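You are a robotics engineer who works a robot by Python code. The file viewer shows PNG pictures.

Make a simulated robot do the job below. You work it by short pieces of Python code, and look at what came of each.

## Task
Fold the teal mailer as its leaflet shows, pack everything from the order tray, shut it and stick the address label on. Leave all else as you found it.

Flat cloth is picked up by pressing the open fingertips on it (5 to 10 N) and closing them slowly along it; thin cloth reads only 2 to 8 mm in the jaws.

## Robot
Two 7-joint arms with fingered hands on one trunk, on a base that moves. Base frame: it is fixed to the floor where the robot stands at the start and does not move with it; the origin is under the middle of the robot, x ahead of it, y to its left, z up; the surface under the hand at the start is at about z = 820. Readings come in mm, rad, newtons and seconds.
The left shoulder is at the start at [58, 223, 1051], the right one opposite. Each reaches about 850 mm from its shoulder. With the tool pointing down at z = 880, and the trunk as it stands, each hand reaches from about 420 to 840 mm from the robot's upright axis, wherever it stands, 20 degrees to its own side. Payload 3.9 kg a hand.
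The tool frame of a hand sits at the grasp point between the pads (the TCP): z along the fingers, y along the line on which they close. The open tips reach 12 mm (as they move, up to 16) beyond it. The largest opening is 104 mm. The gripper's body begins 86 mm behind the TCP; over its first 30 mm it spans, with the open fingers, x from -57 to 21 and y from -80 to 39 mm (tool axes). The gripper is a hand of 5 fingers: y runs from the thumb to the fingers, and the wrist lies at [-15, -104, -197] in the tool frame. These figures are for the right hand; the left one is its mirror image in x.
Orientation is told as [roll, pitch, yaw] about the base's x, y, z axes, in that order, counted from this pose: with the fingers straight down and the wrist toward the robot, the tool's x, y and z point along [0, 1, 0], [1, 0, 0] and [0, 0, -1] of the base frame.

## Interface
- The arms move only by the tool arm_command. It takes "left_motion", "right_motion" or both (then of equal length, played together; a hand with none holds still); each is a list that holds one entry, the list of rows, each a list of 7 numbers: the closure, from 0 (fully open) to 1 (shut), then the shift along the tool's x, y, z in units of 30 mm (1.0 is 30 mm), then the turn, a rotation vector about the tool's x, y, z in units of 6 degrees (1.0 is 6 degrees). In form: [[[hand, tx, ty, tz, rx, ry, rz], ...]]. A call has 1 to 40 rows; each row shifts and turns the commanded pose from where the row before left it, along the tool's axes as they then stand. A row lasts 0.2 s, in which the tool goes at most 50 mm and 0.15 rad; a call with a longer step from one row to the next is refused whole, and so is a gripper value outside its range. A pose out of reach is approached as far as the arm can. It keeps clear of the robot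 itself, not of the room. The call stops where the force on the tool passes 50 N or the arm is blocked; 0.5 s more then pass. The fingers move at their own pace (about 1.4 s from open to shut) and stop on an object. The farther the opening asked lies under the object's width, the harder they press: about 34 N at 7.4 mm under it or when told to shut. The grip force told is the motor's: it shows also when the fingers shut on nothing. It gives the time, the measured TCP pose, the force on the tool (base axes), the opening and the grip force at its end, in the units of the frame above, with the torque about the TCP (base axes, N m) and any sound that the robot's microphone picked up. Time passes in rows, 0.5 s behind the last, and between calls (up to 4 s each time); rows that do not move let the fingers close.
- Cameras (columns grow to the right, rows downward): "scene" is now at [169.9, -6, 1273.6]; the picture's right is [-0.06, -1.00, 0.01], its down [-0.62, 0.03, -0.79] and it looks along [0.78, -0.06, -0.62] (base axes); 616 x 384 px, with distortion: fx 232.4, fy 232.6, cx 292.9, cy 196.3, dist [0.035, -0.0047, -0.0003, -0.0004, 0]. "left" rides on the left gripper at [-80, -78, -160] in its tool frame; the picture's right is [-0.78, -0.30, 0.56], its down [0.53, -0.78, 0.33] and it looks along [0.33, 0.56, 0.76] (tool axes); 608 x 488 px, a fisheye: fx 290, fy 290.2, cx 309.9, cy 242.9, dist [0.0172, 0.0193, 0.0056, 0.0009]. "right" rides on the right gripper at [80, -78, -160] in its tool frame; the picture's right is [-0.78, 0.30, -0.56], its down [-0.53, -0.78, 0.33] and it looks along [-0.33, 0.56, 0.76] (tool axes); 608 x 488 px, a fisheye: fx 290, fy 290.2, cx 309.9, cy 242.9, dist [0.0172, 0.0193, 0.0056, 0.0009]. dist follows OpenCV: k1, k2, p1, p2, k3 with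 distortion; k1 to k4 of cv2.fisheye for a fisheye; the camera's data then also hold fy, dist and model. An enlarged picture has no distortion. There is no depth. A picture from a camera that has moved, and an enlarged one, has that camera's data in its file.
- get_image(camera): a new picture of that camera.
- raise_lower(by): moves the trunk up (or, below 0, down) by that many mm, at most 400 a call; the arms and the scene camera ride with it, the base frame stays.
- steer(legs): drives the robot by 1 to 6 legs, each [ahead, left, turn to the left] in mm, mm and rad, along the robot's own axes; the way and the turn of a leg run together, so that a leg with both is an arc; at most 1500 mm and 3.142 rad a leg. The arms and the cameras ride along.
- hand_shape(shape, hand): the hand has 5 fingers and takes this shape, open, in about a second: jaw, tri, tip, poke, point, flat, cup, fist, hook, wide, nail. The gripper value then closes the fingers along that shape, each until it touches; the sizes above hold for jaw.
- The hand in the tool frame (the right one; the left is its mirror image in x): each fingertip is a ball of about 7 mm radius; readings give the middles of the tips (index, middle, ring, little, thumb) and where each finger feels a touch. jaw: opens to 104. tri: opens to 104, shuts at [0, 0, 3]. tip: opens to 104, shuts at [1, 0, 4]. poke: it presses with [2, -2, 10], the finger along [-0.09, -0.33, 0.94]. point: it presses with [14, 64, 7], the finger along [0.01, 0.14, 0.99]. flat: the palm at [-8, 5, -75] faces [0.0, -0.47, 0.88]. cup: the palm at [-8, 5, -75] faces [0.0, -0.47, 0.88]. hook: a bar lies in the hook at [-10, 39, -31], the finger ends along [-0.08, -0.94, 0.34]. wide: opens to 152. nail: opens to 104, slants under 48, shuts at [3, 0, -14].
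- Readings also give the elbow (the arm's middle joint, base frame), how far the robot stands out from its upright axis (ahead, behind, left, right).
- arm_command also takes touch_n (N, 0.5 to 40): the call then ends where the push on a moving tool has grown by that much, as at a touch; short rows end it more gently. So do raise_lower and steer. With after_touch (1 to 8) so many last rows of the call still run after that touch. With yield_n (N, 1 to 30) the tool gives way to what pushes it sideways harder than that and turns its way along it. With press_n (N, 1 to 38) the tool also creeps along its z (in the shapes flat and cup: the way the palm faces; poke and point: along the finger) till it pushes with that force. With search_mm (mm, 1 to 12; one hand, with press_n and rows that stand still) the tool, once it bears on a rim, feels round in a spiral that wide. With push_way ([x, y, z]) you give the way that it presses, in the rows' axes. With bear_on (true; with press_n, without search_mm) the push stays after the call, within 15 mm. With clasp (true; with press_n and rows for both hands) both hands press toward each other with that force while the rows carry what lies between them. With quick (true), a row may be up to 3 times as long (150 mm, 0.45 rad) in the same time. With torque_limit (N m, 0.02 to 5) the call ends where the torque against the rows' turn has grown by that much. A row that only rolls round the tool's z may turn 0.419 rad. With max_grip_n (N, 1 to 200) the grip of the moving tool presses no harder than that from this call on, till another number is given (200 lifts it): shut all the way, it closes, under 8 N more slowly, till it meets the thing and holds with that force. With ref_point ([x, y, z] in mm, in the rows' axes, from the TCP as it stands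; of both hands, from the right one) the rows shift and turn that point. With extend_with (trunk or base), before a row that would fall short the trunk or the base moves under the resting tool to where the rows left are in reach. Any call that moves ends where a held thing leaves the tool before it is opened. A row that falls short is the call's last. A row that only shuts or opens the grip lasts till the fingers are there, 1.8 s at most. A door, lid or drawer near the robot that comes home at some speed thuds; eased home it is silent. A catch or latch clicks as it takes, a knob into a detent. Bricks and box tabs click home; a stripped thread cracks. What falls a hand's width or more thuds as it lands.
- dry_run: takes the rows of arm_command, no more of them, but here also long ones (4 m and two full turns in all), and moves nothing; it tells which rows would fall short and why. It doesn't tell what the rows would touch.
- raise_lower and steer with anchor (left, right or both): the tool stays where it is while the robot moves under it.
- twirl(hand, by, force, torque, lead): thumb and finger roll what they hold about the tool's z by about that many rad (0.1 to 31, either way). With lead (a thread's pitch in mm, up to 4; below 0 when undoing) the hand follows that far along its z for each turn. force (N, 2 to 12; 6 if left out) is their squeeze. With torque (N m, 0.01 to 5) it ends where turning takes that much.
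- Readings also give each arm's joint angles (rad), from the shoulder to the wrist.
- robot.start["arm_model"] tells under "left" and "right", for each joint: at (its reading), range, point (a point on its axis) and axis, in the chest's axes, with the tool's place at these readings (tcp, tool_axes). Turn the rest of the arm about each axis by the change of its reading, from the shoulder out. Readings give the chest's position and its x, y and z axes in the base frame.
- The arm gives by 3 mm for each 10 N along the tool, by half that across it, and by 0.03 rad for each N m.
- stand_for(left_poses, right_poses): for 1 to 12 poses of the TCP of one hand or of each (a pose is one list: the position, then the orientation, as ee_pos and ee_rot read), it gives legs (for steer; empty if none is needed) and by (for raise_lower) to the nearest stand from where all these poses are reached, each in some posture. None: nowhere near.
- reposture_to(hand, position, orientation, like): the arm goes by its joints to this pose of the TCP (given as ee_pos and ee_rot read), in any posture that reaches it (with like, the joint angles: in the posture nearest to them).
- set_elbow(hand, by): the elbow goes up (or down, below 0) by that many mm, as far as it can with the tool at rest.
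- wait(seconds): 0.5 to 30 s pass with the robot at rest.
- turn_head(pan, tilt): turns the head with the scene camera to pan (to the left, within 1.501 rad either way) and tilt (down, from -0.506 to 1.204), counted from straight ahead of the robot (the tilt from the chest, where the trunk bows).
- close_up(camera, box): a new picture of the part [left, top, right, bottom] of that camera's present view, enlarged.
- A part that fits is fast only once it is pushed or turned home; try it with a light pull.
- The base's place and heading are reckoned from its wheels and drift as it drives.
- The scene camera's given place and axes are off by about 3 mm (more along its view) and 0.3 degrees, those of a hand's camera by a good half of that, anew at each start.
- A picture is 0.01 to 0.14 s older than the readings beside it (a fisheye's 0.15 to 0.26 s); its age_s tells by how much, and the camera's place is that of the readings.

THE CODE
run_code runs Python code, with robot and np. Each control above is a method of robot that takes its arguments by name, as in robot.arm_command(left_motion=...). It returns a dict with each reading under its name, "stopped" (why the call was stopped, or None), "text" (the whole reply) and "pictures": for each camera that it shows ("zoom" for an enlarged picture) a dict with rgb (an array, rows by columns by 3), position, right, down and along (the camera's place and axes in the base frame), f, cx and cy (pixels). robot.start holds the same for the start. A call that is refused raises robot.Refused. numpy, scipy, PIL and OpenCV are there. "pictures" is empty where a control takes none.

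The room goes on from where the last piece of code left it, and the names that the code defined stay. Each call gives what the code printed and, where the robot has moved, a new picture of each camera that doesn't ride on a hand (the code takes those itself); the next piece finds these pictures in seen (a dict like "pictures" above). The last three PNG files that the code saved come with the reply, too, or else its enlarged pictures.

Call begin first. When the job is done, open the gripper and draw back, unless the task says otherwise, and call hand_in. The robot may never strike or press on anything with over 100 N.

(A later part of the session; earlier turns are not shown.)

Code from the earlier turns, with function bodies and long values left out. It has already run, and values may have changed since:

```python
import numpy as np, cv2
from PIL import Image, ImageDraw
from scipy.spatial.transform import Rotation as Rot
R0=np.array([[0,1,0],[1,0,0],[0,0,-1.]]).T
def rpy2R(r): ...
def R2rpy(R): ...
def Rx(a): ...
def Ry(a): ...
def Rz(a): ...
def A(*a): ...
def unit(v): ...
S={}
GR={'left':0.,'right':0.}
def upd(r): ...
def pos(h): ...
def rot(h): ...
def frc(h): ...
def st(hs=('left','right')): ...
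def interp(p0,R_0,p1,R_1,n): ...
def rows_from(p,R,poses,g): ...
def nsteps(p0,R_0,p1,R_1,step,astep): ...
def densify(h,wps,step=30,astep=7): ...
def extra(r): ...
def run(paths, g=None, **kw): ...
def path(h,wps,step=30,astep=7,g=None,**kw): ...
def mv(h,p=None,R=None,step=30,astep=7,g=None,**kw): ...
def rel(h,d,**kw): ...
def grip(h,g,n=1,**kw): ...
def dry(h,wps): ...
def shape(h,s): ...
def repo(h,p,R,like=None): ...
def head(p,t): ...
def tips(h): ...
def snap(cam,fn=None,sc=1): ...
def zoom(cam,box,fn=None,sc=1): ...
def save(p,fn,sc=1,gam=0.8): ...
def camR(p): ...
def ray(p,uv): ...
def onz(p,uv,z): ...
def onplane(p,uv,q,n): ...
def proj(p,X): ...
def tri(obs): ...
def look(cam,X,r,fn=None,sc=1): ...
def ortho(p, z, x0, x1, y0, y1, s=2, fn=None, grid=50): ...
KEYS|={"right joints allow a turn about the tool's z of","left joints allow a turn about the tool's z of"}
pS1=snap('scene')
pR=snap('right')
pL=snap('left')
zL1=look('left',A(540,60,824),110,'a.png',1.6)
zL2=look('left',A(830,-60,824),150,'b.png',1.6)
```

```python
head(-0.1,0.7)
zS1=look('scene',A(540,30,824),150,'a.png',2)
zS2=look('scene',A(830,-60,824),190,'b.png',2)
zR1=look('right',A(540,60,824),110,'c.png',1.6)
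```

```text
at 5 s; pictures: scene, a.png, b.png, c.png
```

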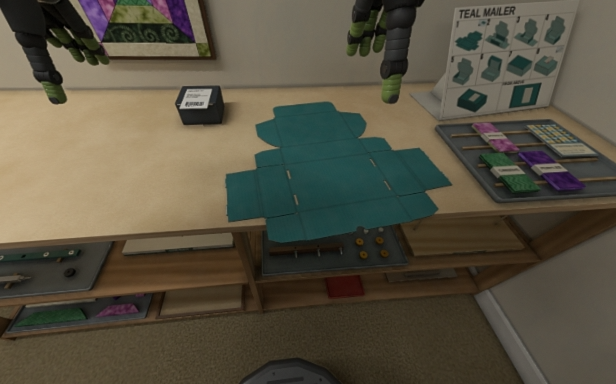

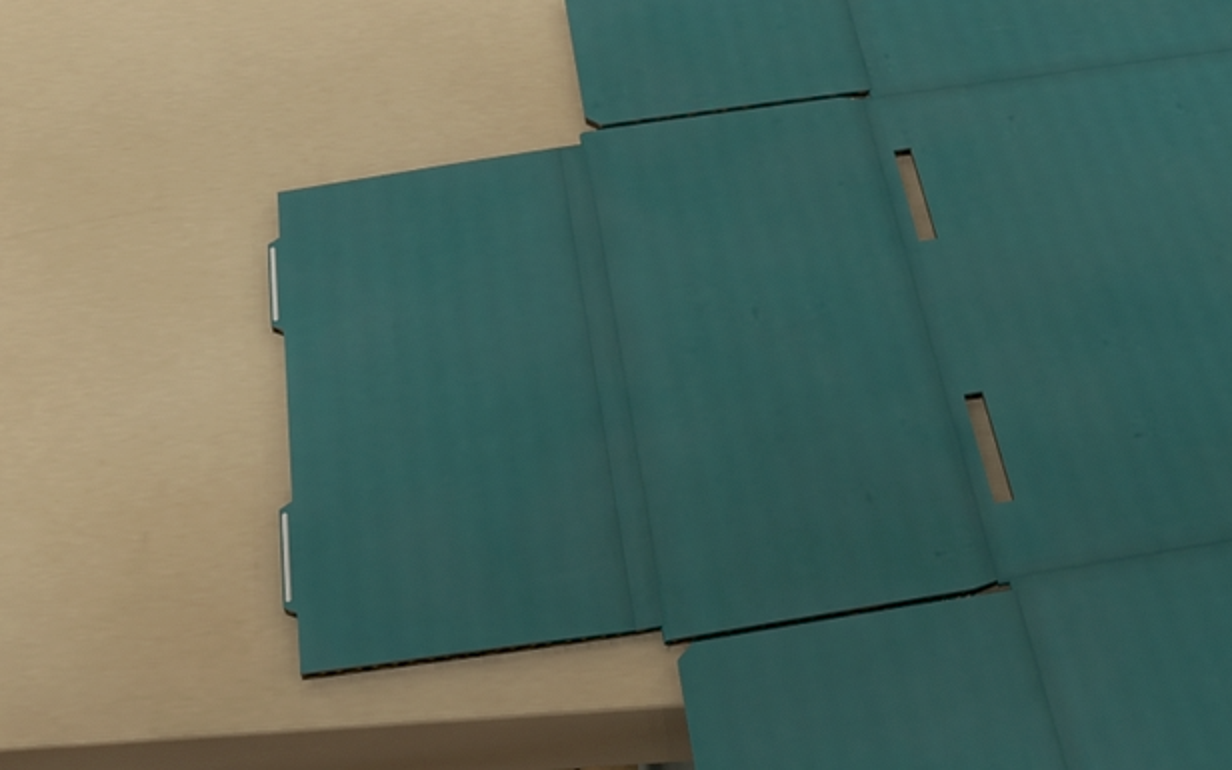

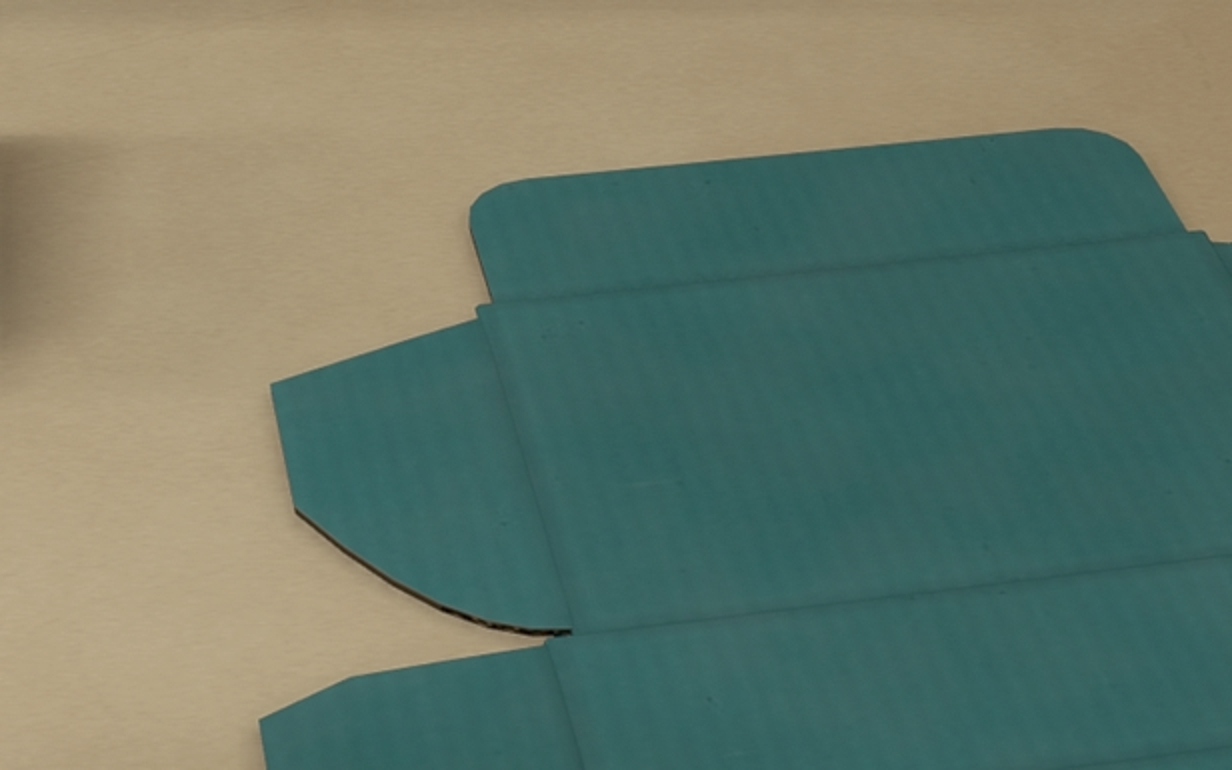

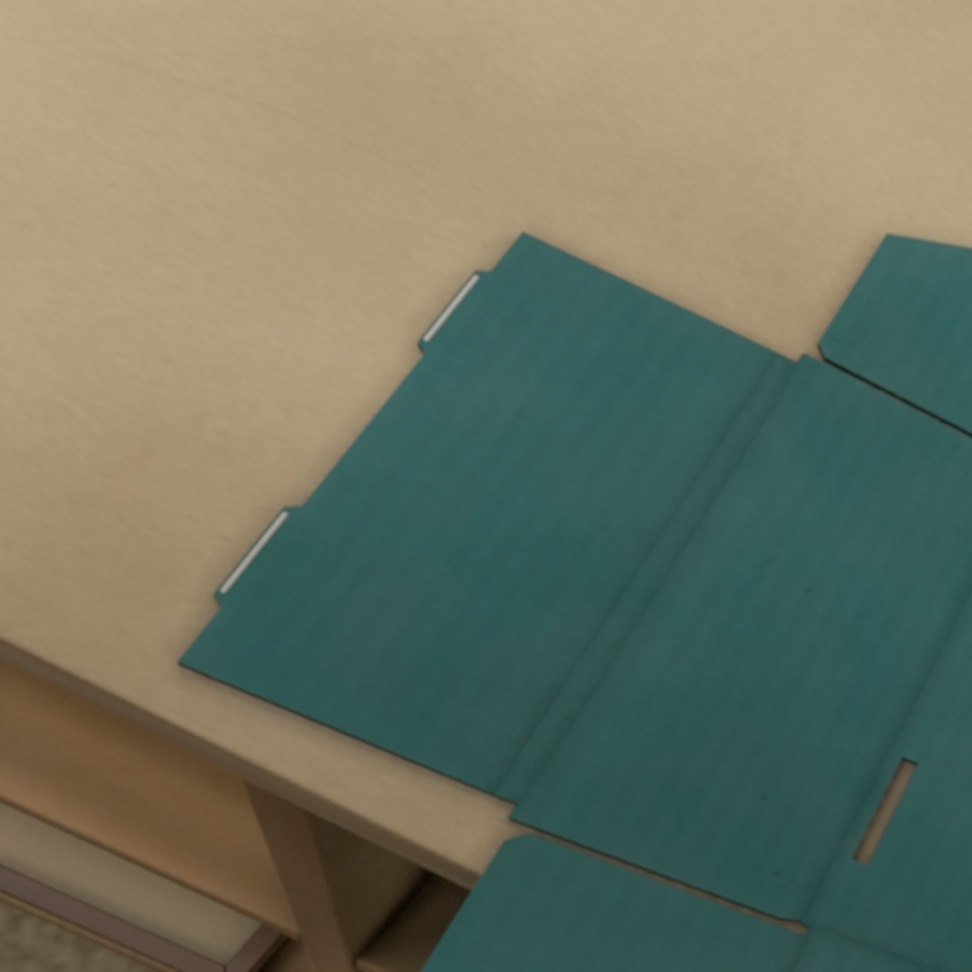

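```python
def T(*a):
    o=[(a[i],np.array(a[i+1])/a[i+2]) for i in range(0,len(a),3)]
    X,e=tri(o); print(X.round(1),e); return X
print('inner far corner'); T(zL1,(53,403),1.6,zR1,(524,233),1.6); T(zL1,(53,403),1.6,zS1,(278,192),2)
print('inner near corner'); T(zL1,(436,774),1.6,zR1,(179,662),1.6); T(zL1,(436,774),1.6,zS1,(302,674),2)
print('side near corner'); T(zL1,(754,638),1.6,zR1,(510,818),1.6); T(zL1,(754,638),1.6,zS1,(665,640),2)
print('ear corner'); T(zL1,(122,153),1.6,zR1,(888,235),1.6)
print('slot'); T(zL1,(857,291),1.6,zR1,(917,763),1.6); T(zL1,(857,291),1.6,zS1,(982,392),2)
print('lid flap'); T(zL2,(139,765),1.6,zS2,(270,384),2); T(zL2,(217,633),1.6,zS2,(476,306),2);T(zL2,(712,198),1.6,zS2,(1204,231),2)
z=look('scene',A(600,-170,824),330)
ortho(z,823,380,1000,-480,140,s=1.9,fn='a.png')
```

```text
inner far corner
[613.9 119.4 814. ] [0.1, 0.1]
[612.  118.  823.8] [3.0, 3.0]
inner near corner
[461.7 102.1 813.5] [0.8, 0.8]
[463.4 100.7 820.4] [2.4, 2.4]
side near corner
[463.8  21.6 811.6] [0.7, 0.7]
[465.5  21.4 819.9] [2.8, 2.8]
ear corner
[687.8  45.2 811.9] [0.4, 0.4]
slot
[531.  -57.5 811.8] [0.1, 0.1]
[531.2 -56.5 820.2] [3.2, 3.2]
lid flap
[832.1  42.8 823.9] [3.6, 3.6]
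[870.4 -18.3 822.6] [4.0, 4.0]
[ 900.4 -249.2  820.1] [4.2, 4.2]
at 5 s; pictures: a.png
```

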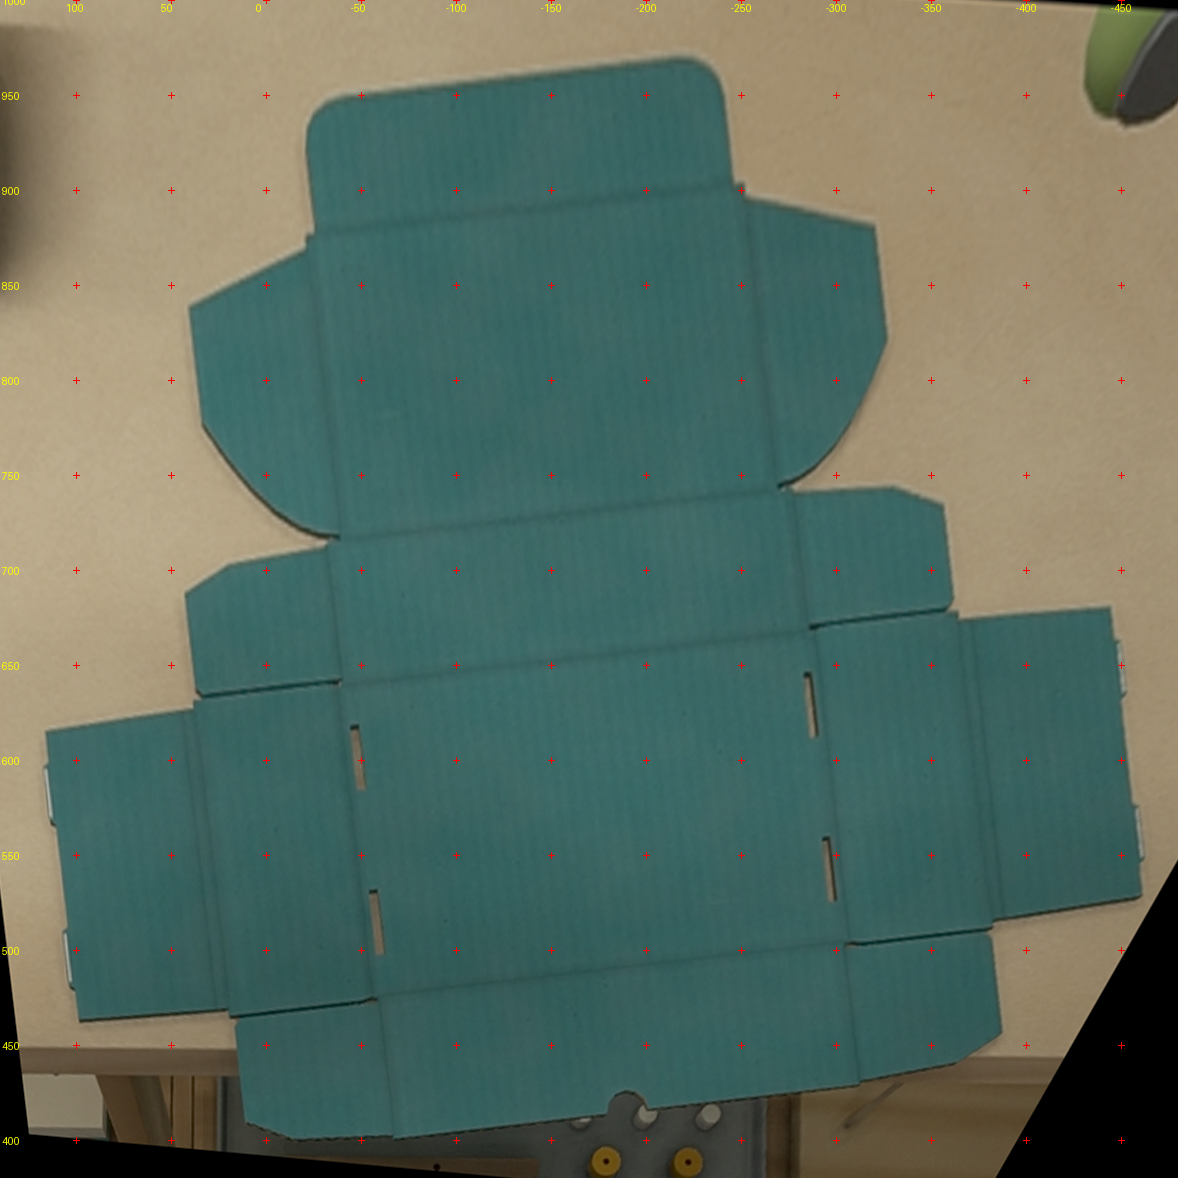

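```python
Rt=Rz(80)@R0
print(dry('right',[(A(520,-80,1050),Rt)]))
mv('right',A(520,-80,1050),Rt); st('right'); print(S['right_joint angles'],S['right_elbow'])
ims=[]
def handview(h):
    p=look('scene',pos(h)+rot(h)@A(0,0,-70),230)
    # rectified onto the tool y-z plane
    s=1.6; ys=np.arange(130,-150,-1/s); zs=np.arange(-220,40,1/s)
    Y,Z=np.meshgrid(ys,zs); P=pos(h)+np.c_[np.zeros(Y.size),Y.ravel(),Z.ravel()]@rot(h).T
    uv=proj(p,P).reshape(Y.shape+(2,)).astype(np.float32)
    im=cv2.remap(np.ascontiguousarray(p['rgb']),uv[...,0],uv[...,1],cv2.INTER_CUBIC)
    I=Image.fromarray((255*(im/255.)**0.6).astype(np.uint8)); d=ImageDraw.Draw(I)
    for y in range(-150,131,50):
        for z in range(-200,41,50):
            u,v=(130-y)*s,(z+220)*s; d.line([u-3,v,u+3,v],fill=(255,0,0)); d.line([u,v-3,u,v+3],fill=(255,0,0))
    return np.array(I)
for s_ in ['jaw','poke','point','flat','nail','hook']:
    shape('right',s_); print(s_,S['right_fingertips'],S['right_width']); ims.append(handview('right'))
Image.fromarray(np.vstack([np.hstack(ims[:3]),np.hstack(ims[3:])])).save('a.png')
```

```text
right hand would fall short: row 1 (row 1: joint 7 at its end (1 is at the shoulder); short by 42.0 mm and 0.419 rad; another posture of the arm reaches the last pose; with extend_with the robot looks for a place from which the rows are in reach)
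right fingertips at the last pose, as now bent (base frame): [[525.0, -22.0, 1049.0], [542.0, -24.0, 1049.0], [559.0, -27.0, 1053.0], [573.0, -32.0, 1072.0], [511.0, -138.0, 1050.0]]
  >> right hand out of reach, approached as far as the arm can: row 9 (row 9: joint 7 at its end (1 is at the shoulder); short by 6.0 mm and 0.052 rad)
right p [ 493.6  -91.6 1080.9] rpy [ 0.1 -0.2 56.7] F [0.4 0.2 0.3] w 103.4 g 0.0 stop None
[1.792, 0.581, -0.883, 1.676, -1.529, 1.634, -3.007] [338.7, -388.4, 1081.5]
jaw [[6.0, 58.4, 3.4], [-11.1, 59.5, 3.6], [-27.8, 58.5, -0.4], [-43.5, 57.6, -19.3], [0.3, -59.3, 2.2]] 103.4
poke [[2.6, 5.2, 5.2], [-9.0, -3.3, -44.8], [-24.8, -8.0, -50.2], [-38.7, -9.6, -58.7], [10.3, 0.0, -39.4]] 0.0
point [[13.5, 59.9, 2.4], [-9.9, -7.9, -51.7], [-24.7, -10.3, -58.6], [-39.0, -11.1, -61.4], [19.6, 33.4, -28.3]] 0.0
flat [[11.1, 92.9, -20.4], [-12.1, 101.6, -16.0], [-32.5, 92.2, -17.8], [-56.1, 69.4, -30.2], [40.5, 55.9, -47.7]] 0.0
nail [[0.6, 57.3, 1.7], [-9.0, -3.7, -42.0], [-24.3, -6.1, -52.1], [-38.2, -8.8, -55.7], [7.5, -53.2, 4.7]] 100.0
hook [[8.2, 34.1, -16.1], [-11.4, 37.4, -9.9], [-28.3, 32.4, -14.6], [-47.7, 24.8, -27.9], [49.1, 49.3, -42.2]] 40.3
at 15 s; pictures: scene, a.png
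```

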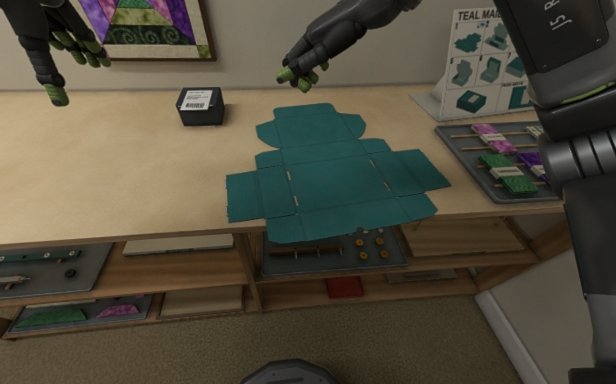

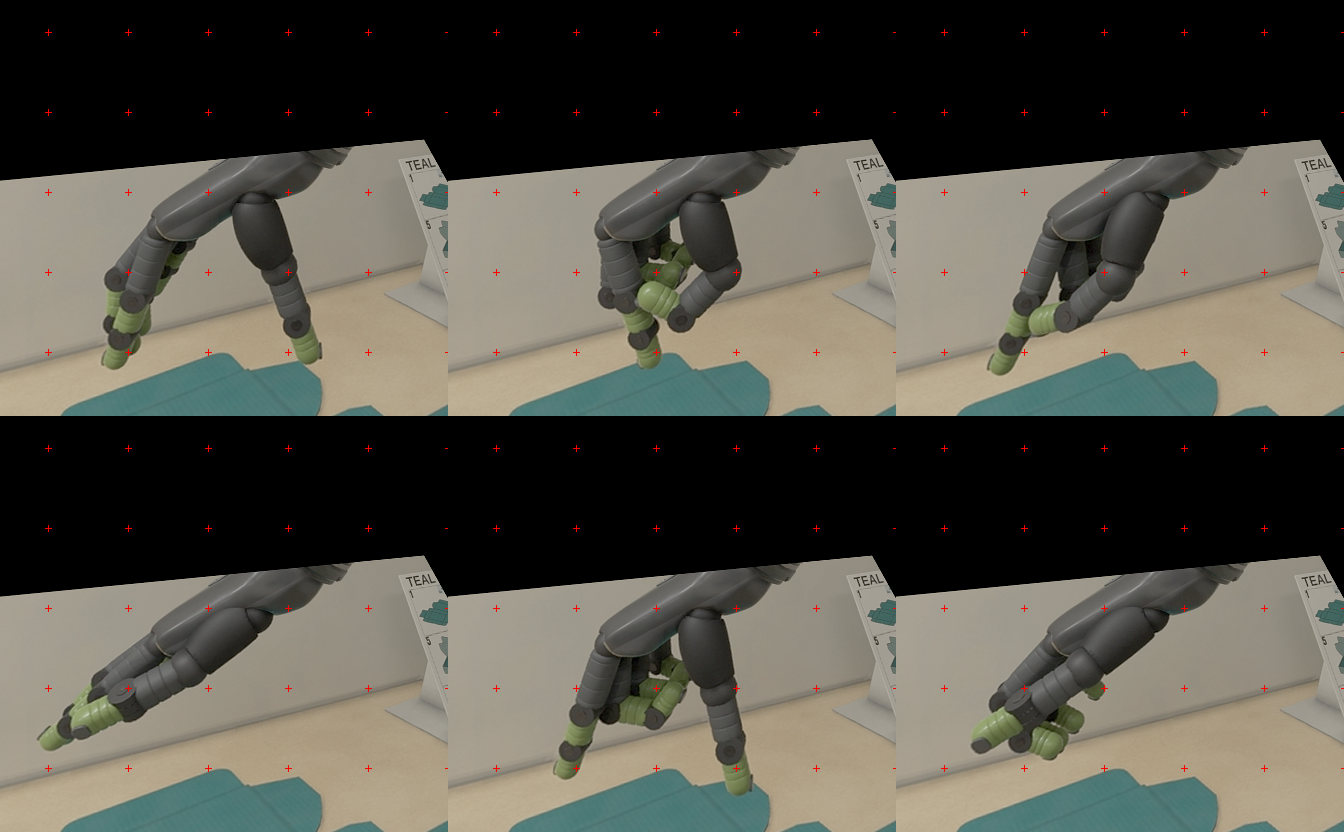

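```python
lib2=r'''
from scipy.optimize import least_squares
AM=robot.start['arm_model']
def fk(h,q,allp=False):
    m=AM[h]; R=np.eye(3); t=np.zeros(3); pts=[]
    for i in range(7):
        a=np.array(m['axis'][i]); a=a/np.linalg.norm(a); p=np.array(m['point'][i])
        pts.append(R@p+t)
        th=q[i]-m['at'][i]; K=np.array([[0,-a[2],a[1]],[a[2],0,-a[0]],[-a[1],a[0],0]])
        Ri=np.eye(3)+np.sin(th)*K+(1-np.cos(th))*K@K
        t=t+R@(p-Ri@p); R=R@Ri
    C=np.array(S['chest axes']).T; c=np.array(S['chest position'])
    P=c+C@(R@np.array(m['tcp'])+t); Q=C@R@np.array(m['tool_axes']).T
    if allp: return P,Q,np.array([c+C@x for x in pts])
    return P,Q
def qnow(h): return np.array(S[h+'_joint angles'])
def ik(h,p,R,q0=None,w=3.0,marg=0.04):
    rg=np.array(AM[h]['range']); lo=rg[:,0]+marg; hi=rg[:,1]-marg
    q0=np.clip(qnow(h) if q0 is None else q0,lo+1e-3,hi-1e-3)
    def f(q):
        P,Q=fk(h,q); return np.r_[P-p,200*Rot.from_matrix(Q.T@R).as_rotvec(),w*0.3*(q-q0)]
    s=least_squares(f,q0,bounds=(lo,hi),max_nfev=60)
    return s.x,float(np.linalg.norm(s.fun[:6]))
def iks(h,p,R,n=14):
    rg=np.array(AM[h]['range']); out=[]; rs=np.random.RandomState(0)
    for i in range(n):
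        q0=np.r_[rs.uniform(0.3,1.8),rs.uniform(0.3,1.2),rs.uniform(-1.3,0.3),rs.uniform(1,2.2),rs.uniform(-2.5,2.5),rs.uniform(-1.8,1.8),rs.uniform(-2.5,2.5)]
        q,e=ik(h,np.array(p,float),R,q0,w=1)
        if e<3:
            m=np.min(np.r_[q-rg[:,0],rg[:,1]-q]); out.append((round(m,2),q,fk(h,q,True)[2][3]))
    out.sort(key=lambda x:-x[0]); return out
# work frame
BF={'c':A(572.5,-172,820),'a':6.4}
def B(u,v,z=0): return BF['c']+Rz(BF['a'])@A(u,v,z)
def toB(p): return (np.array(p)-BF['c'])@Rz(BF['a'])
def BR(*Rs):
    R=Rz(BF['a'])
    for r in Rs: R=R@r
    return R@R0
def MX(h,v): return np.array(v,float)*([1,1,1] if h=='right' else [-1,1,1])
def stB(hs=('left','right')):
    if isinstance(hs,str): hs=[hs]
    for h in hs:
        print(h,'tcpB',toB(pos(h)).round(1),'FB',(frc(h)@Rz(BF['a'])).round(1),'w',S[h+'_width'],'g',S[h+'_grasp_force'],'q',qnow(h),'stop',S.get('stopped'))
'''
open('lib2.py','w').write(lib2); exec(lib2)
for h in ['left','right']:
    P,Q,pts=fk(h,qnow(h),True); print(P-pos(h),np.degrees(Rot.from_matrix(Q.T@rot(h)).magnitude()),pts[3]-S[h+'_elbow'])
p=snap('scene'); print(onz(p,(300,360),0),onz(p,(300,360),150),onz(p,(300,360),300))
print(onz(p,(100,89),818),onz(p,(400,84),818),onz(p,(100,238),818),onz(p,(550,207),818))
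import time;t=time.time()
for m,q,e in iks('right',B(0,0,20),BR(Rz(45))): print(m,q,e)
print(time.time()-t)
```

```text
[-3.1   1.74  0.44] 0.08015486582933047 [-2.43  0.36 -1.93]
[-2.4   0.06  1.5 ] 0.14337349943496328 [-1.   -1.31 -0.73]
[276.79 -73.05   0.  ] [262.9 -65.3 150. ] [249.02 -57.56 300.  ]
[1123.08  623.13  818.  ] [1104.47 -559.82  818.  ] [451.86 358.83 818.  ] [ 446.01 -657.46  818.  ]
0.78 [ 1.3   0.77 -0.97  1.62  1.38 -1.22 -0.19] [ 285.03 -438.57  957.57]
0.77 [ 1.28  0.76 -0.94  1.62  1.37 -1.24 -0.2 ] [ 285.08 -436.29  952.62]
0.65 [ 1.17  0.69 -0.75  1.62  1.27 -1.36 -0.23] [ 285.64 -419.56  923.5 ]
0.6 [ 1.12  0.65 -0.67  1.62  1.22 -1.41 -0.25] [ 286.09 -409.71  910.22]
0.41 [ 1.01  0.48 -0.41  1.62  1.05 -1.6  -0.33] [ 288.53 -367.8   870.49]
0.3 [ 0.96  0.37 -0.26  1.62  0.93 -1.71 -0.4 ] [ 290.8  -335.09  851.14]
0.26 [ 0.95  0.32 -0.21  1.62  0.87 -1.75 -0.44] [ 291.89 -320.5   844.83]
0.04 [ 1.38  0.81 -1.1   1.62 -1.7   1.15  2.96] [ 285.03 -446.2   977.49]
0.04 [ 0.94 -0.    0.13  1.62  0.48 -1.97 -0.72] [ 299.93 -224.57  831.25]
1.9220199584960938
at 15 s; pictures: none, as the robot has not moved
```

```python
shape('right','jaw')
sol=iks('right',A(480,-280,1050),Rz(20)@R0); 
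for m,q,e in sol[:3]: print(m,q,e)
r=repo('right',A(480,-280,1050),Rz(20)@R0,like=sol[0][1]); print(qnow('right'),S['right_elbow'],r['stopped'])
mv('left',A(480,260,1030),Rz(-20)@R0); print(qnow('left'))
r=upd(robot.steer(legs=[[-60,-240,0],[0,0,0.11]])); extra(r); print(S['robot x, y, heading'],r['stopped'])
head(0,0.72); st()
```

```text
0.32 [-0.05  2.25  0.45  1.91  2.1  -0.87  0.25] [ 119.08 -471.54 1256.17]
0.3 [ 1.87  1.13 -1.07  1.9  -1.58  1.55 -2.7 ] [ 209.36 -511.38 1081.81]
0.26 [ 1.57  1.01 -0.66  1.9  -1.71  1.75 -2.72] [ 241.54 -493.24 1037.44]
[-0.05  2.23  0.46  1.91  2.09 -0.89  0.26] [117.2, -473.7, 1250.0] None
[ 1.55  0.99 -0.69  1.97  1.4  -1.72  0.49]
[-58.8, -232.9, 0.108] None
left p [ 388.2   74.9 1031.6] rpy [  0.1   0.  -13.7] F [ 0.3 -0.8  0.6] w 103.7 g 0.1 stop None
right p [ 445.3 -462.2 1049.9] rpy [ 0.2  0.1 26.3] F [-0.2  0.   0.1] w 99.2 g 0.0 stop None
at 28 s; pictures: scene
```

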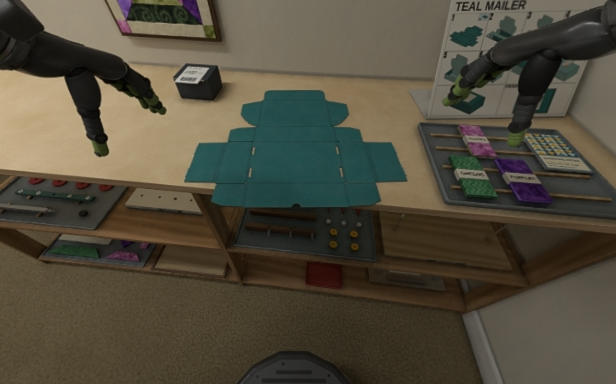

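```python
q,e=ik('right',B(-100,-220,170),BR(Rz(25)),q0=np.array([1.4,0.9,-0.7,1.9,1.4,-1.6,0.3])); print(q,e)
r=repo('right',B(-100,-220,170),BR(Rz(25)),like=q); print(qnow('right'),S['right_elbow'],r['stopped'])
def orthoB(p,z,u0,u1,v0,v1,s=2,fn=None,grid=50,lines=None):
    us=u1-np.arange(int((u1-u0)*s))/s; vs=v1-np.arange(int((v1-v0)*s))/s
    V,U=np.meshgrid(vs,us); P=BF['c']+np.c_[U.ravel(),V.ravel(),np.full(U.size,z)]@Rz(BF['a']).T
    uv=proj(p,P).reshape(U.shape+(2,)).astype(np.float32)
    im=cv2.remap(np.ascontiguousarray(p['rgb']),uv[...,0],uv[...,1],cv2.INTER_CUBIC)
    I=Image.fromarray((255*(im/255.)**0.7).astype(np.uint8)); d=ImageDraw.Draw(I)
    for x in range(int(np.ceil(u0/grid)*grid),int(u1)+1,grid):
        d.text((2,(u1-x)*s-5),str(x),fill=(255,255,0))
        for y in range(int(np.ceil(v0/grid)*grid),int(v1)+1,grid):
            a,b=(v1-y)*s,(u1-x)*s; d.line([a-3,b,a+3,b],fill=(255,0,0)); d.line([a,b-3,a,b+3],fill=(255,0,0))
    for y in range(int(np.ceil(v0/grid)*grid),int(v1)+1,grid): d.text(((v1-y)*s-10,2),str(y),fill=(255,255,0))
    if fn: I.save(fn)
    return I
z=look('scene',B(40,0,0),340)
orthoB(z,3,-200,420,-320,320,s=1.8,fn='a.png'); st()
```

```text
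[ 1.47  0.85 -0.74  1.82  1.27 -1.62  0.35] 0.0010015462202538133
[ 1.53  0.89 -0.83  1.83  1.32 -1.57  0.38] [261.2, -671.6, 1018.1] None
left p [ 388.1   75.3 1031.6] rpy [  0.1   0.  -13.7] F [-0.2 -0.3 -0.4] w 103.7 g 0.0 stop None
right p [ 496.8 -401.7  990.3] rpy [ 0.2  0.3 31.2] F [-0.2 -0.1  0.1] w 99.2 g 0.0 stop None
at 31 s; pictures: scene, a.png
```

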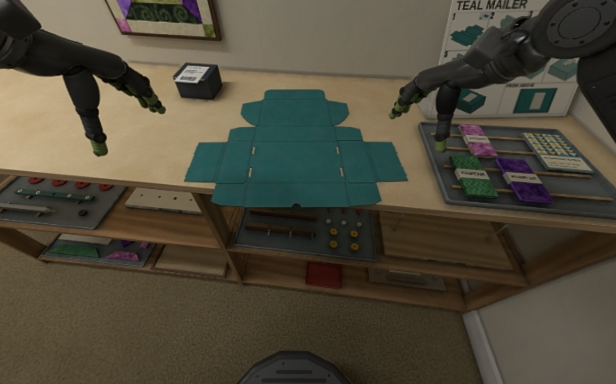

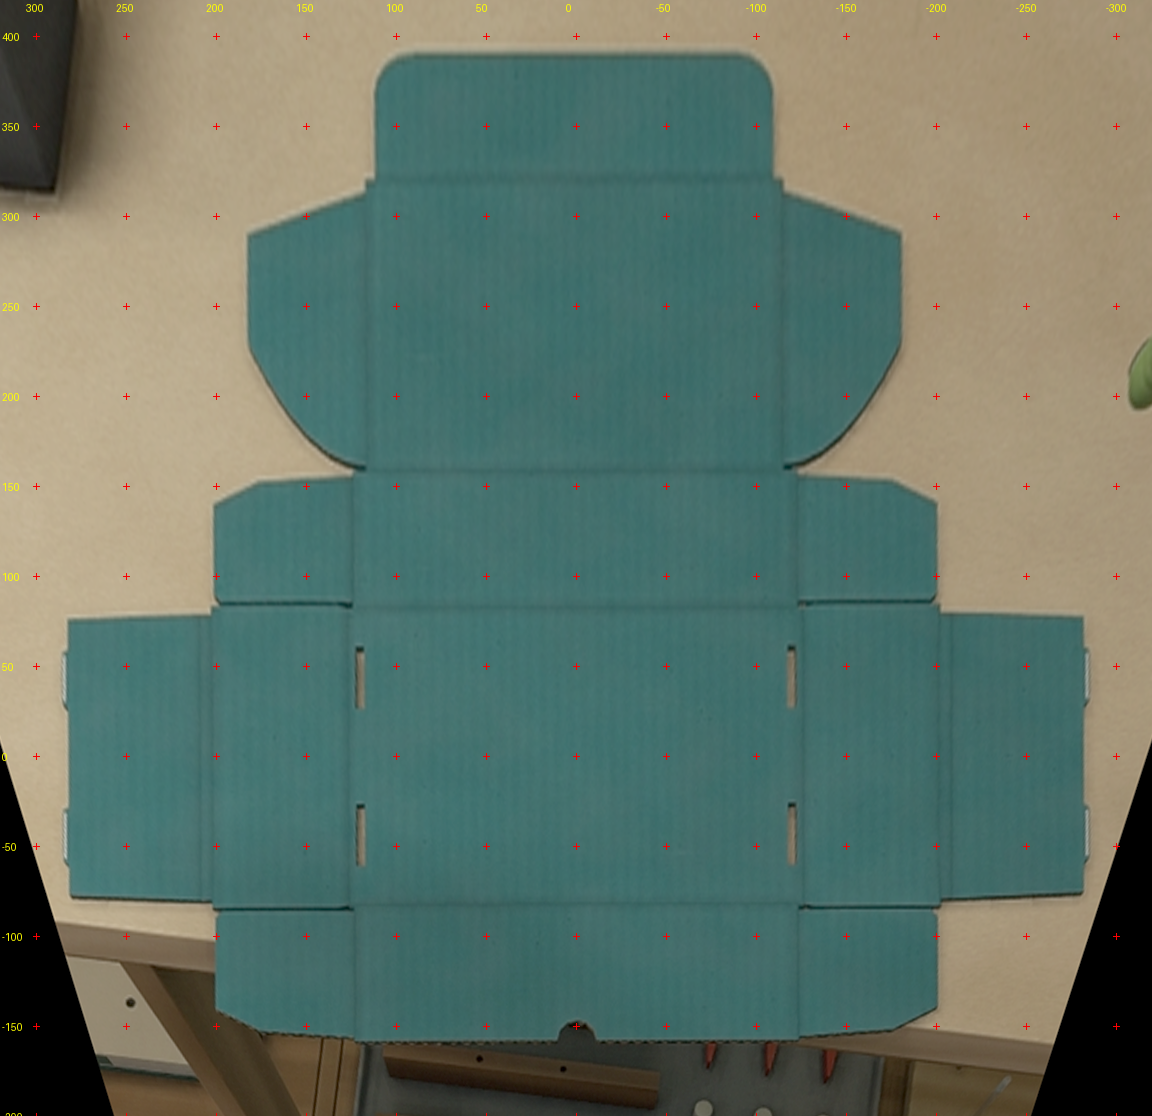

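```python
Rr=BR(Rz(70))
print(dry('right',[(B(25,-45,80),Rr),(B(25,-45,15),Rr)]))
mv('right',B(25,-45,70),Rr,g=0.3); mv('right',B(25,-45,30),Rr); stB('right')
r=mv('right',B(25,-45,-5),Rr,step=4,touch_n=3); print(r['text']); stB('right'); print(toB(tips('right')))
```

```text
every row is in reach
right fingertips at the last pose, as now bent (base frame): [[611.0, -157.0, 833.0], [628.0, -159.0, 832.0], [644.0, -162.0, 836.0], [658.0, -170.0, 854.0], [590.0, -272.0, 834.0]]
right tcpB [ 26.8 -45.1  29.4] FB [-0.4  0.6  0. ] w 71.0 g 0.1 q [ 1.49  0.24 -0.96  0.9   1.45 -1.32 -0.71] stop None
  >> right_touch: [-, [-9.1, 42.9, 12.4], -, -, -]
  >> stopped in row 6 (right hand): the force on the tool changed by as much as was asked; the commanded pose now lies on the row's line, as far along as the tool got
clock: 36.1
left_ee_pos: [387.9, 75.9, 1031.8]
left_ee_rot: [0.001, 0.0, -0.239]
left_contact_force: [-0.3, 0.2, -0.9]
left_ft_torque: [-0.04, 0.01, -0.01]
left_width: 103.7
left_grasp_force: 0.0
left_shape: jaw
left_fingertips: [[-5.7, 58.2, 3.6], [10.9, 58.5, 4.2], [26.9, 59.7, 0.6], [43.9, 57.1, -19.3], [-0.1, -58.9, 2.2]]
left_joint angles: [1.548, 0.995, -0.686, 1.97, 1.401, -1.726, 0.492]
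left_elbow: [127.8, 280.4, 1033.9]
right_ee_pos: [603.2, -215.1, 835.0]
right_ee_rot: [0.0, -0.004, 1.333]
right_contact_force: [-1.1, 0.6, 3.0]
right_ft_torque: [0.05, -0.02, 0.01]
right_width: 71.1
right_grasp_force: 0.0
right_shape: jaw
right_fingertips: [[5.8, 43.7, 4.5], [-10.7, 42.9, 3.8], [-27.4, 43.3, 0.0], [-42.6, 46.3, -14.2], [-0.8, -45.1, 2.7]]
right_touch: [-, [-9.1, 42.9, 12.4], -, -, -]
right_joint angles: [1.463, 0.244, -0.962, 0.901, 1.436, -1.302, -0.724]
right_elbow: [341.1, -478.5, 976.9]
right joints allow a turn about the tool's z of: [2.443, -0.349]
trunk travel left (down, up): [-176.0, 215.0]
robot x, y, heading: [-58.8, -232.9, 0.108]
stands out: [728.0, 423.0, 572.0, 365.0]
chest position: [-39.8, -230.6, 1057.3]
chest axes: [[0.9801, 0.1068, -0.1675], [-0.1086, 0.9941, -0.0012], [0.1664, 0.0193, 0.9859]]
head pan, tilt: [0.002, 0.723]
stopped in row 6 (right hand): the force on the tool changed by as much as was asked; the commanded pose now lies on the row's line, as far along as the tool got
right tcpB [ 25.7 -46.3  15. ] FB [-1.   0.7  3. ] w 71.1 g 0.0 q [ 1.46  0.24 -0.96  0.9   1.44 -1.3  -0.72] stop stopped in row 6 (right hand): the force on the tool changed by as much as was asked; the commanded pose now lies on the row's line, as far along as the tool got
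[[ 35.23  -3.19  10.67]
 [ 50.45  -9.6   11.37]
 [ 66.27 -14.95  15.17]
 [ 81.56 -17.39  29.39]
 [ 11.02 -88.89  12.12]]
at 36 s; pictures: scene
```

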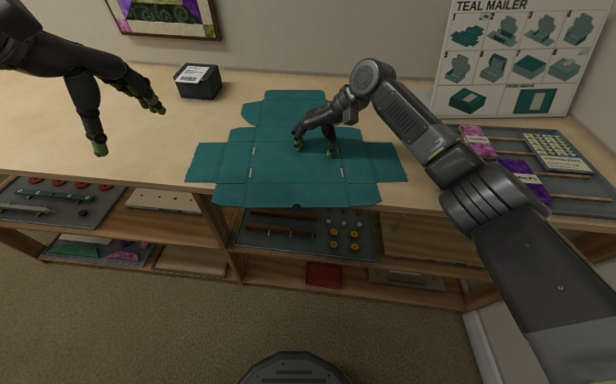

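```python
KEYS|={'right_touch','left_touch'}
def press(h,n,rows=3,**kw):
    r=upd(robot.arm_command(**{h+'_motion':[[[GR[h],0,0,0,0,0,0]]*rows]},press_n=n,**kw)); extra(r); return r
def at(P,R,pt): return (np.array(P,float)-R@np.array(pt,float),R)
press('right',10,rows=6,bear_on=True); stB('right')
shape('left','flat'); print(S['left_fingertips'])
mid=np.array(S['left_fingertips'][1])
Rl=BR(Rz(-15),Ry(-18))
w=[at(B(-200,80,80),Rl,mid),at(B(-195,70,-18),Rl,mid),at(B(-140,70,-18),Rl,mid)]
print(dry('left',w))
path('left',w[:2],step=25); stB()
print(toB(tips('left')))
```

```text
>> left_mean force: [0.14, -0.21, 0.13]
  >> right_mean force: [-0.76, -0.51, 8.34]
  >> right_still pressing with: 10
right tcpB [ 25.6 -44.6  13.9] FB [-1.2 -1.  10.8] w 72.8 g 8.5 q [ 1.46  0.24 -0.96  0.89  1.44 -1.3  -0.73] stop None
  >> right_still pressing with: 10
[[-11.1, 93.3, -21.1], [10.7, 102.2, -15.0], [32.1, 96.3, -22.0], [53.0, 71.9, -31.4], [-46.4, 52.1, -44.6]]
left hand would fall short: row 1, 2, 3 (row 1: joint 4 at its end (1 is at the shoulder); short by 135.0 mm and 0.157 rad; another posture of the arm reaches the last pose; with extend_with the robot looks for a place from which the rows are in reach)
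left fingertips at the last pose, as now bent (base frame): [[413.0, -139.0, 806.0], [425.0, -119.0, 803.0], [422.0, -96.0, 808.0], [398.0, -72.0, 809.0], [361.0, -167.0, 816.0]]
  >> left hand out of reach, approached as far as the arm can: row 7 (row 7: joint 4 at its end (1 is at the shoulder); short by 17.0 mm and 0.017 rad)
  >> right_still pressing with: 10
left tcpB [-226.5  175.8  120.5] FB [-0.  -0.1  0.1] w 95.8 g 0.1 q [ 1.31  0.99 -0.77  2.51  1.06 -1.61  0.98] stop None
right tcpB [ 27.  -45.2  13.8] FB [0.4 0.7 9.9] w 68.3 g 0.8 q [ 1.46  0.24 -0.96  0.89  1.44 -1.3  -0.73] stop None
[[-143.83  136.52  161.09]
 [-126.59  156.06  156.77]
 [-129.35  178.62  159.98]
 [-147.12  206.86  164.99]
 [-193.41  122.84  176.11]]
at 41 s; pictures: scene
```

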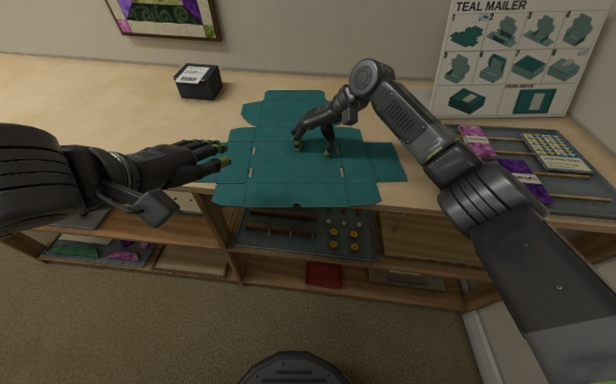

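```python
KEYS|={'left_mean force','right_mean force'}
def ok(h,w):
    t=dry(h,w); good=t.startswith('every row')
    if not good: print('DRY',h,t.split('\n')[0])
    return good
def gopath(h,w,**kw):
    w=[(pos(h) if p is None else p, rot(h) if R is None else R) for p,R in w]
    if not ok(h,w): raise RuntimeError('not reachable')
    return path(h,w,**kw)
def go(h,p=None,R=None,**kw): return gopath(h,[(p,R)],**kw)
ring=np.array(S['left_fingertips'][2])
Rl=BR(Rz(-50),Ry(-15))
w=[at(B(-170,80,100),Rl,ring),at(B(-180,70,-18),Rl,ring),at(B(-140,60,-18),Rl,ring)]
print(ok('left',w))
gopath('left',w[:2],step=25); stB()
print(toB(tips('left')))
```

```text
DRY left left hand would fall short: row 1 (row 1: joint 4 at its end (1 is at the shoulder); short by 74.0 mm and 0.489 rad; another posture of the arm reaches the last pose; with extend_with the robot looks for a place from which the rows are in reach)
False
DRY left left hand would fall short: row 1 (row 1: joint 4 at its end (1 is at the shoulder); short by 74.0 mm and 0.489 rad; another posture of the arm reaches the last pose; with extend_with the robot looks for a place from which the rows are in reach)
Traceback (most recent call last):
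  File "code15", line 15, in <module>
    gopath('left',w[:2],step=25); stB()
    ~~~~~~^^^^^^^^^^^^^^^^^^^^^^
  File "code15", line 8, in gopath
    if not ok(h,w): raise RuntimeError('not reachable')
                    ^^^^^^^^^^^^^^^^^^^^^^^^^^^^^^^^^^^
RuntimeError: not reachable
at 41 s; pictures: scene
```

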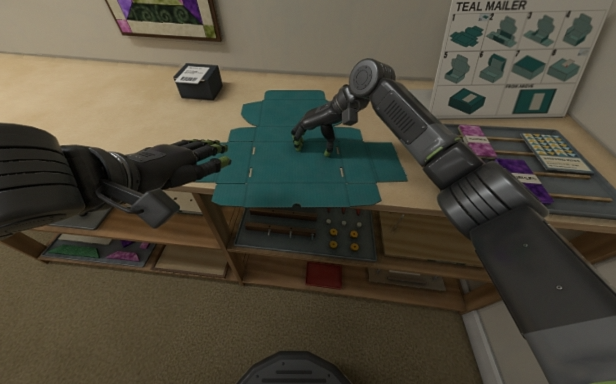

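```python
def wrist(h,p,R): return np.array(p)+R@MX(h,(-15,-104,-197))
def shoulder(h): return fk(h,qnow(h),True)[2][1]
def wd(h,p,R): return round(float(np.linalg.norm(wrist(h,p,R)-shoulder(h))))
print(wd('left',pos('left'),rot('left')),wd('right',pos('right'),rot('right')),toB(shoulder('left')),toB(shoulder('right')))
for yaw in (-50,-60,-70):
  Rl=BR(Rz(yaw),Ry(-15))
  w=[at(B(-130,178,160),Rl,ring),at(B(-175,100,100),Rl,ring),at(B(-180,70,-18),Rl,ring),at(B(-140,60,-18),Rl,ring),at(B(-90,60,55),Rl,ring)]
  print(yaw,[wd('left',*x) for x in w],ok('left',w))
```

```text
238 590 [-579.79  231.82  232.25] [-581.18 -214.29  232.76]
-50 [310, 242, 270, 305, 329] True
-60 [350, 279, 300, 335, 362] True
-70 [391, 320, 336, 371, 400] True
at 41 s; pictures: scene
```

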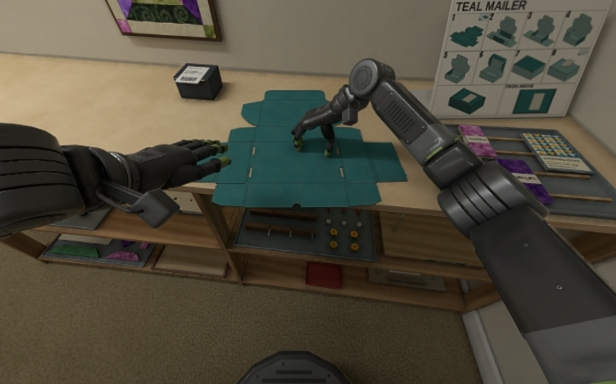

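```python
Rl=BR(Rz(-55),Ry(-18))
w=[at(B(-130,178,160),Rl,ring),at(B(-180,100,100),Rl,ring),at(B(-185,70,-16),Rl,ring)]
gopath('left',w,step=25); stB(); print(toB(tips('left')))
gopath('left',[at(B(-140,55,-16),Rl,ring)],step=5,touch_n=3); stB(); print(toB(tips('left')))
snap('left','l.png',1.5)
look('scene',B(-80,40,0),220,'a.png',2)
```

```text
>> right_still pressing with: 10
left tcpB [-261.1  118.7  -71.3] FB [-0.  -0.1  0.6] w 95.8 g 0.0 q [ 0.59  1.11 -0.9   2.35  0.83 -0.63  0.19] stop None
right tcpB [ 27.  -45.3  13.7] FB [-0.3  0.2  9.7] w 69.2 g 0.6 q [ 1.46  0.23 -0.96  0.88  1.44 -1.3  -0.74] stop None
[[-223.31   43.29  -17.36]
 [-197.44   47.83  -20.19]
 [-186.09   67.72  -18.6 ]
 [-183.24  101.32  -17.63]
 [-271.93   64.14   -8.86]]
  >> right_still pressing with: 10
  >> stopped in row 10 (left hand): the force on the tool changed by as much as was asked; the commanded pose now lies on the row's line, as far along as the tool got
left tcpB [-223.7  110.3  -67.5] FB [0.2 0.4 0.3] w 95.8 g 0.0 q [ 0.7   1.01 -0.92  2.24  0.92 -0.68  0.12] stop stopped in row 10 (left hand): the force on the tool changed by as much as was asked; the commanded pose now lies on the row's line, as far along as the tool got
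right tcpB [ 27.2 -45.2  13.7] FB [ 1.4  1.2 10. ] w 69.5 g 0.2 q [ 1.46  0.23 -0.96  0.88  1.44 -1.3  -0.73] stop stopped in row 10 (left hand): the force on the tool changed by as much as was asked; the commanded pose now lies on the row's line, as far along as the tool got
[[-185.92   34.87  -13.56]
 [-160.05   39.4   -16.39]
 [-147.9    59.38  -13.72]
 [-143.86   92.16  -12.42]
 [-234.53   55.72   -5.06]]
at 47 s; pictures: scene, l.png, a.png
```

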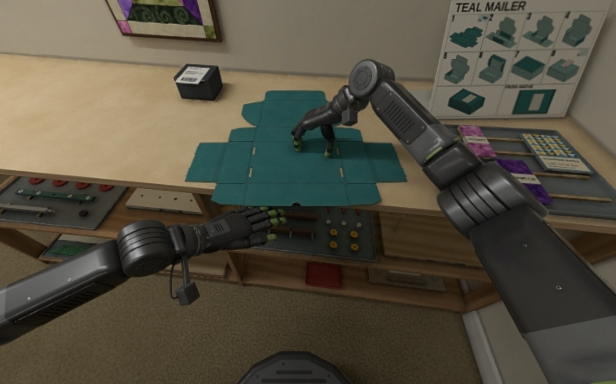

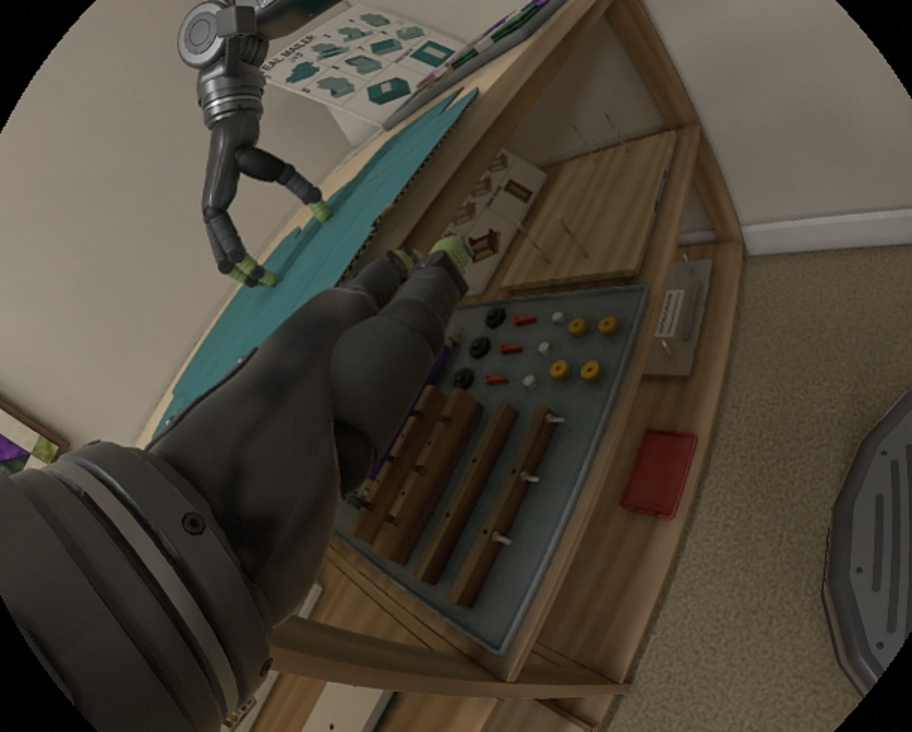

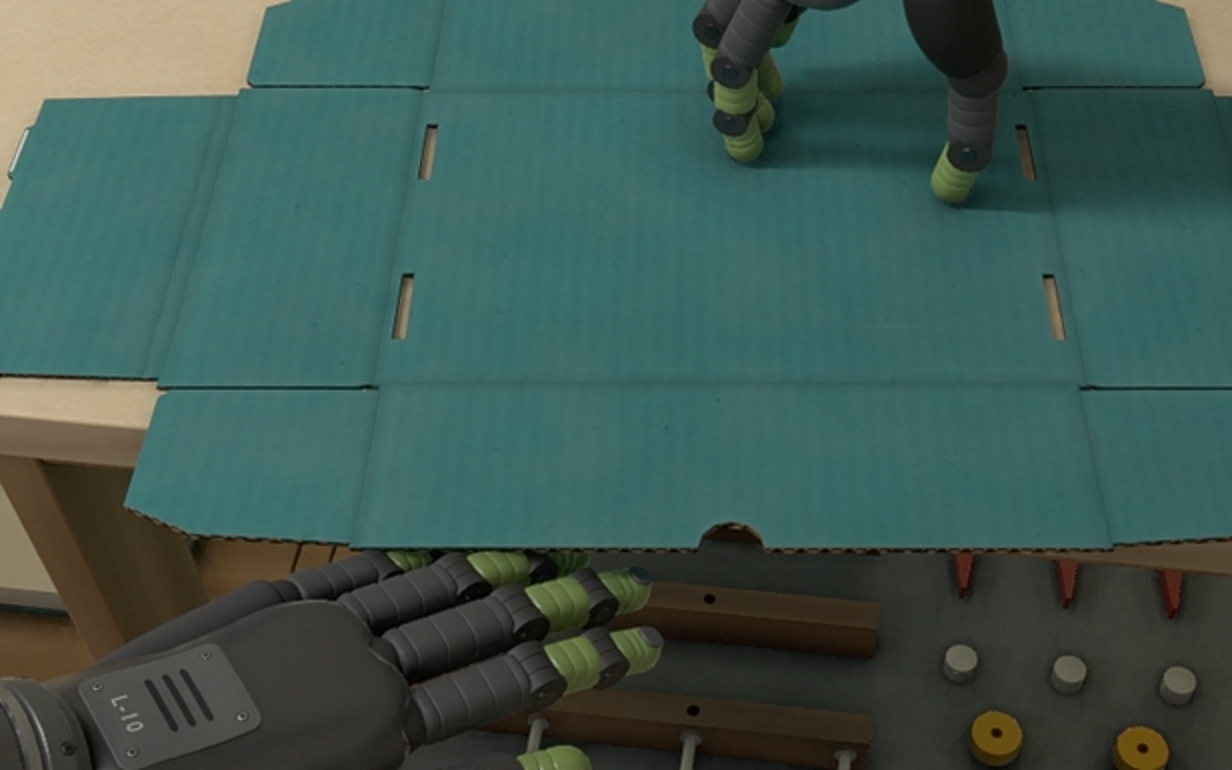

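```python
KEYS|={'right_still pressing with','left_still pressing with'}
gopath('left',[at(B(-148,59,-22),Rl,ring),at(B(-138,55,-22),Rl,ring)],step=6); stB('left')
def arcF(phi,r,v=55): return B(-82.5-r*np.cos(np.radians(phi)),v,2+r*np.sin(np.radians(phi)))
for ph in (0,15,30,50):
    gopath('left',[at(arcF(ph,55),Rl,ring)],step=5); grip('left',0,3); print(ph,S['left_mean force'],S['right_mean force'],S.get('left_touch'))
snap('right','r.png',1.5)
look('scene',B(-50,0,0),280,'a.png',2)
```

```text
left tcpB [-213.5  105.1  -75. ] FB [-2.5 -0.8 -1.5] w 95.8 g 0.0 q [ 0.71  0.98 -0.94  2.2   0.92 -0.67  0.1 ] stop None
0 [-0.03, -0.59, -3.3] [1.21, 1.17, 10.69] [None, None, None, [52.8, 44.7, -73.0], None]
15 [-1.23, 0.41, -2.99] [1.01, 1.04, 9.91] [None, None, None, [54.5, 52.8, -68.2], None]
30 [-2.73, 1.18, -2.87] [1.92, 0.92, 10.03] [None, None, [35.8, 70.8, -59.9], [59.4, 77.1, -43.3], None]
50 [-3.98, 1.3, -3.64] [3.02, 2.38, 11.13] [None, None, None, [58.1, 77.2, -41.6], None]
at 58 s; pictures: scene, r.png, a.png
```

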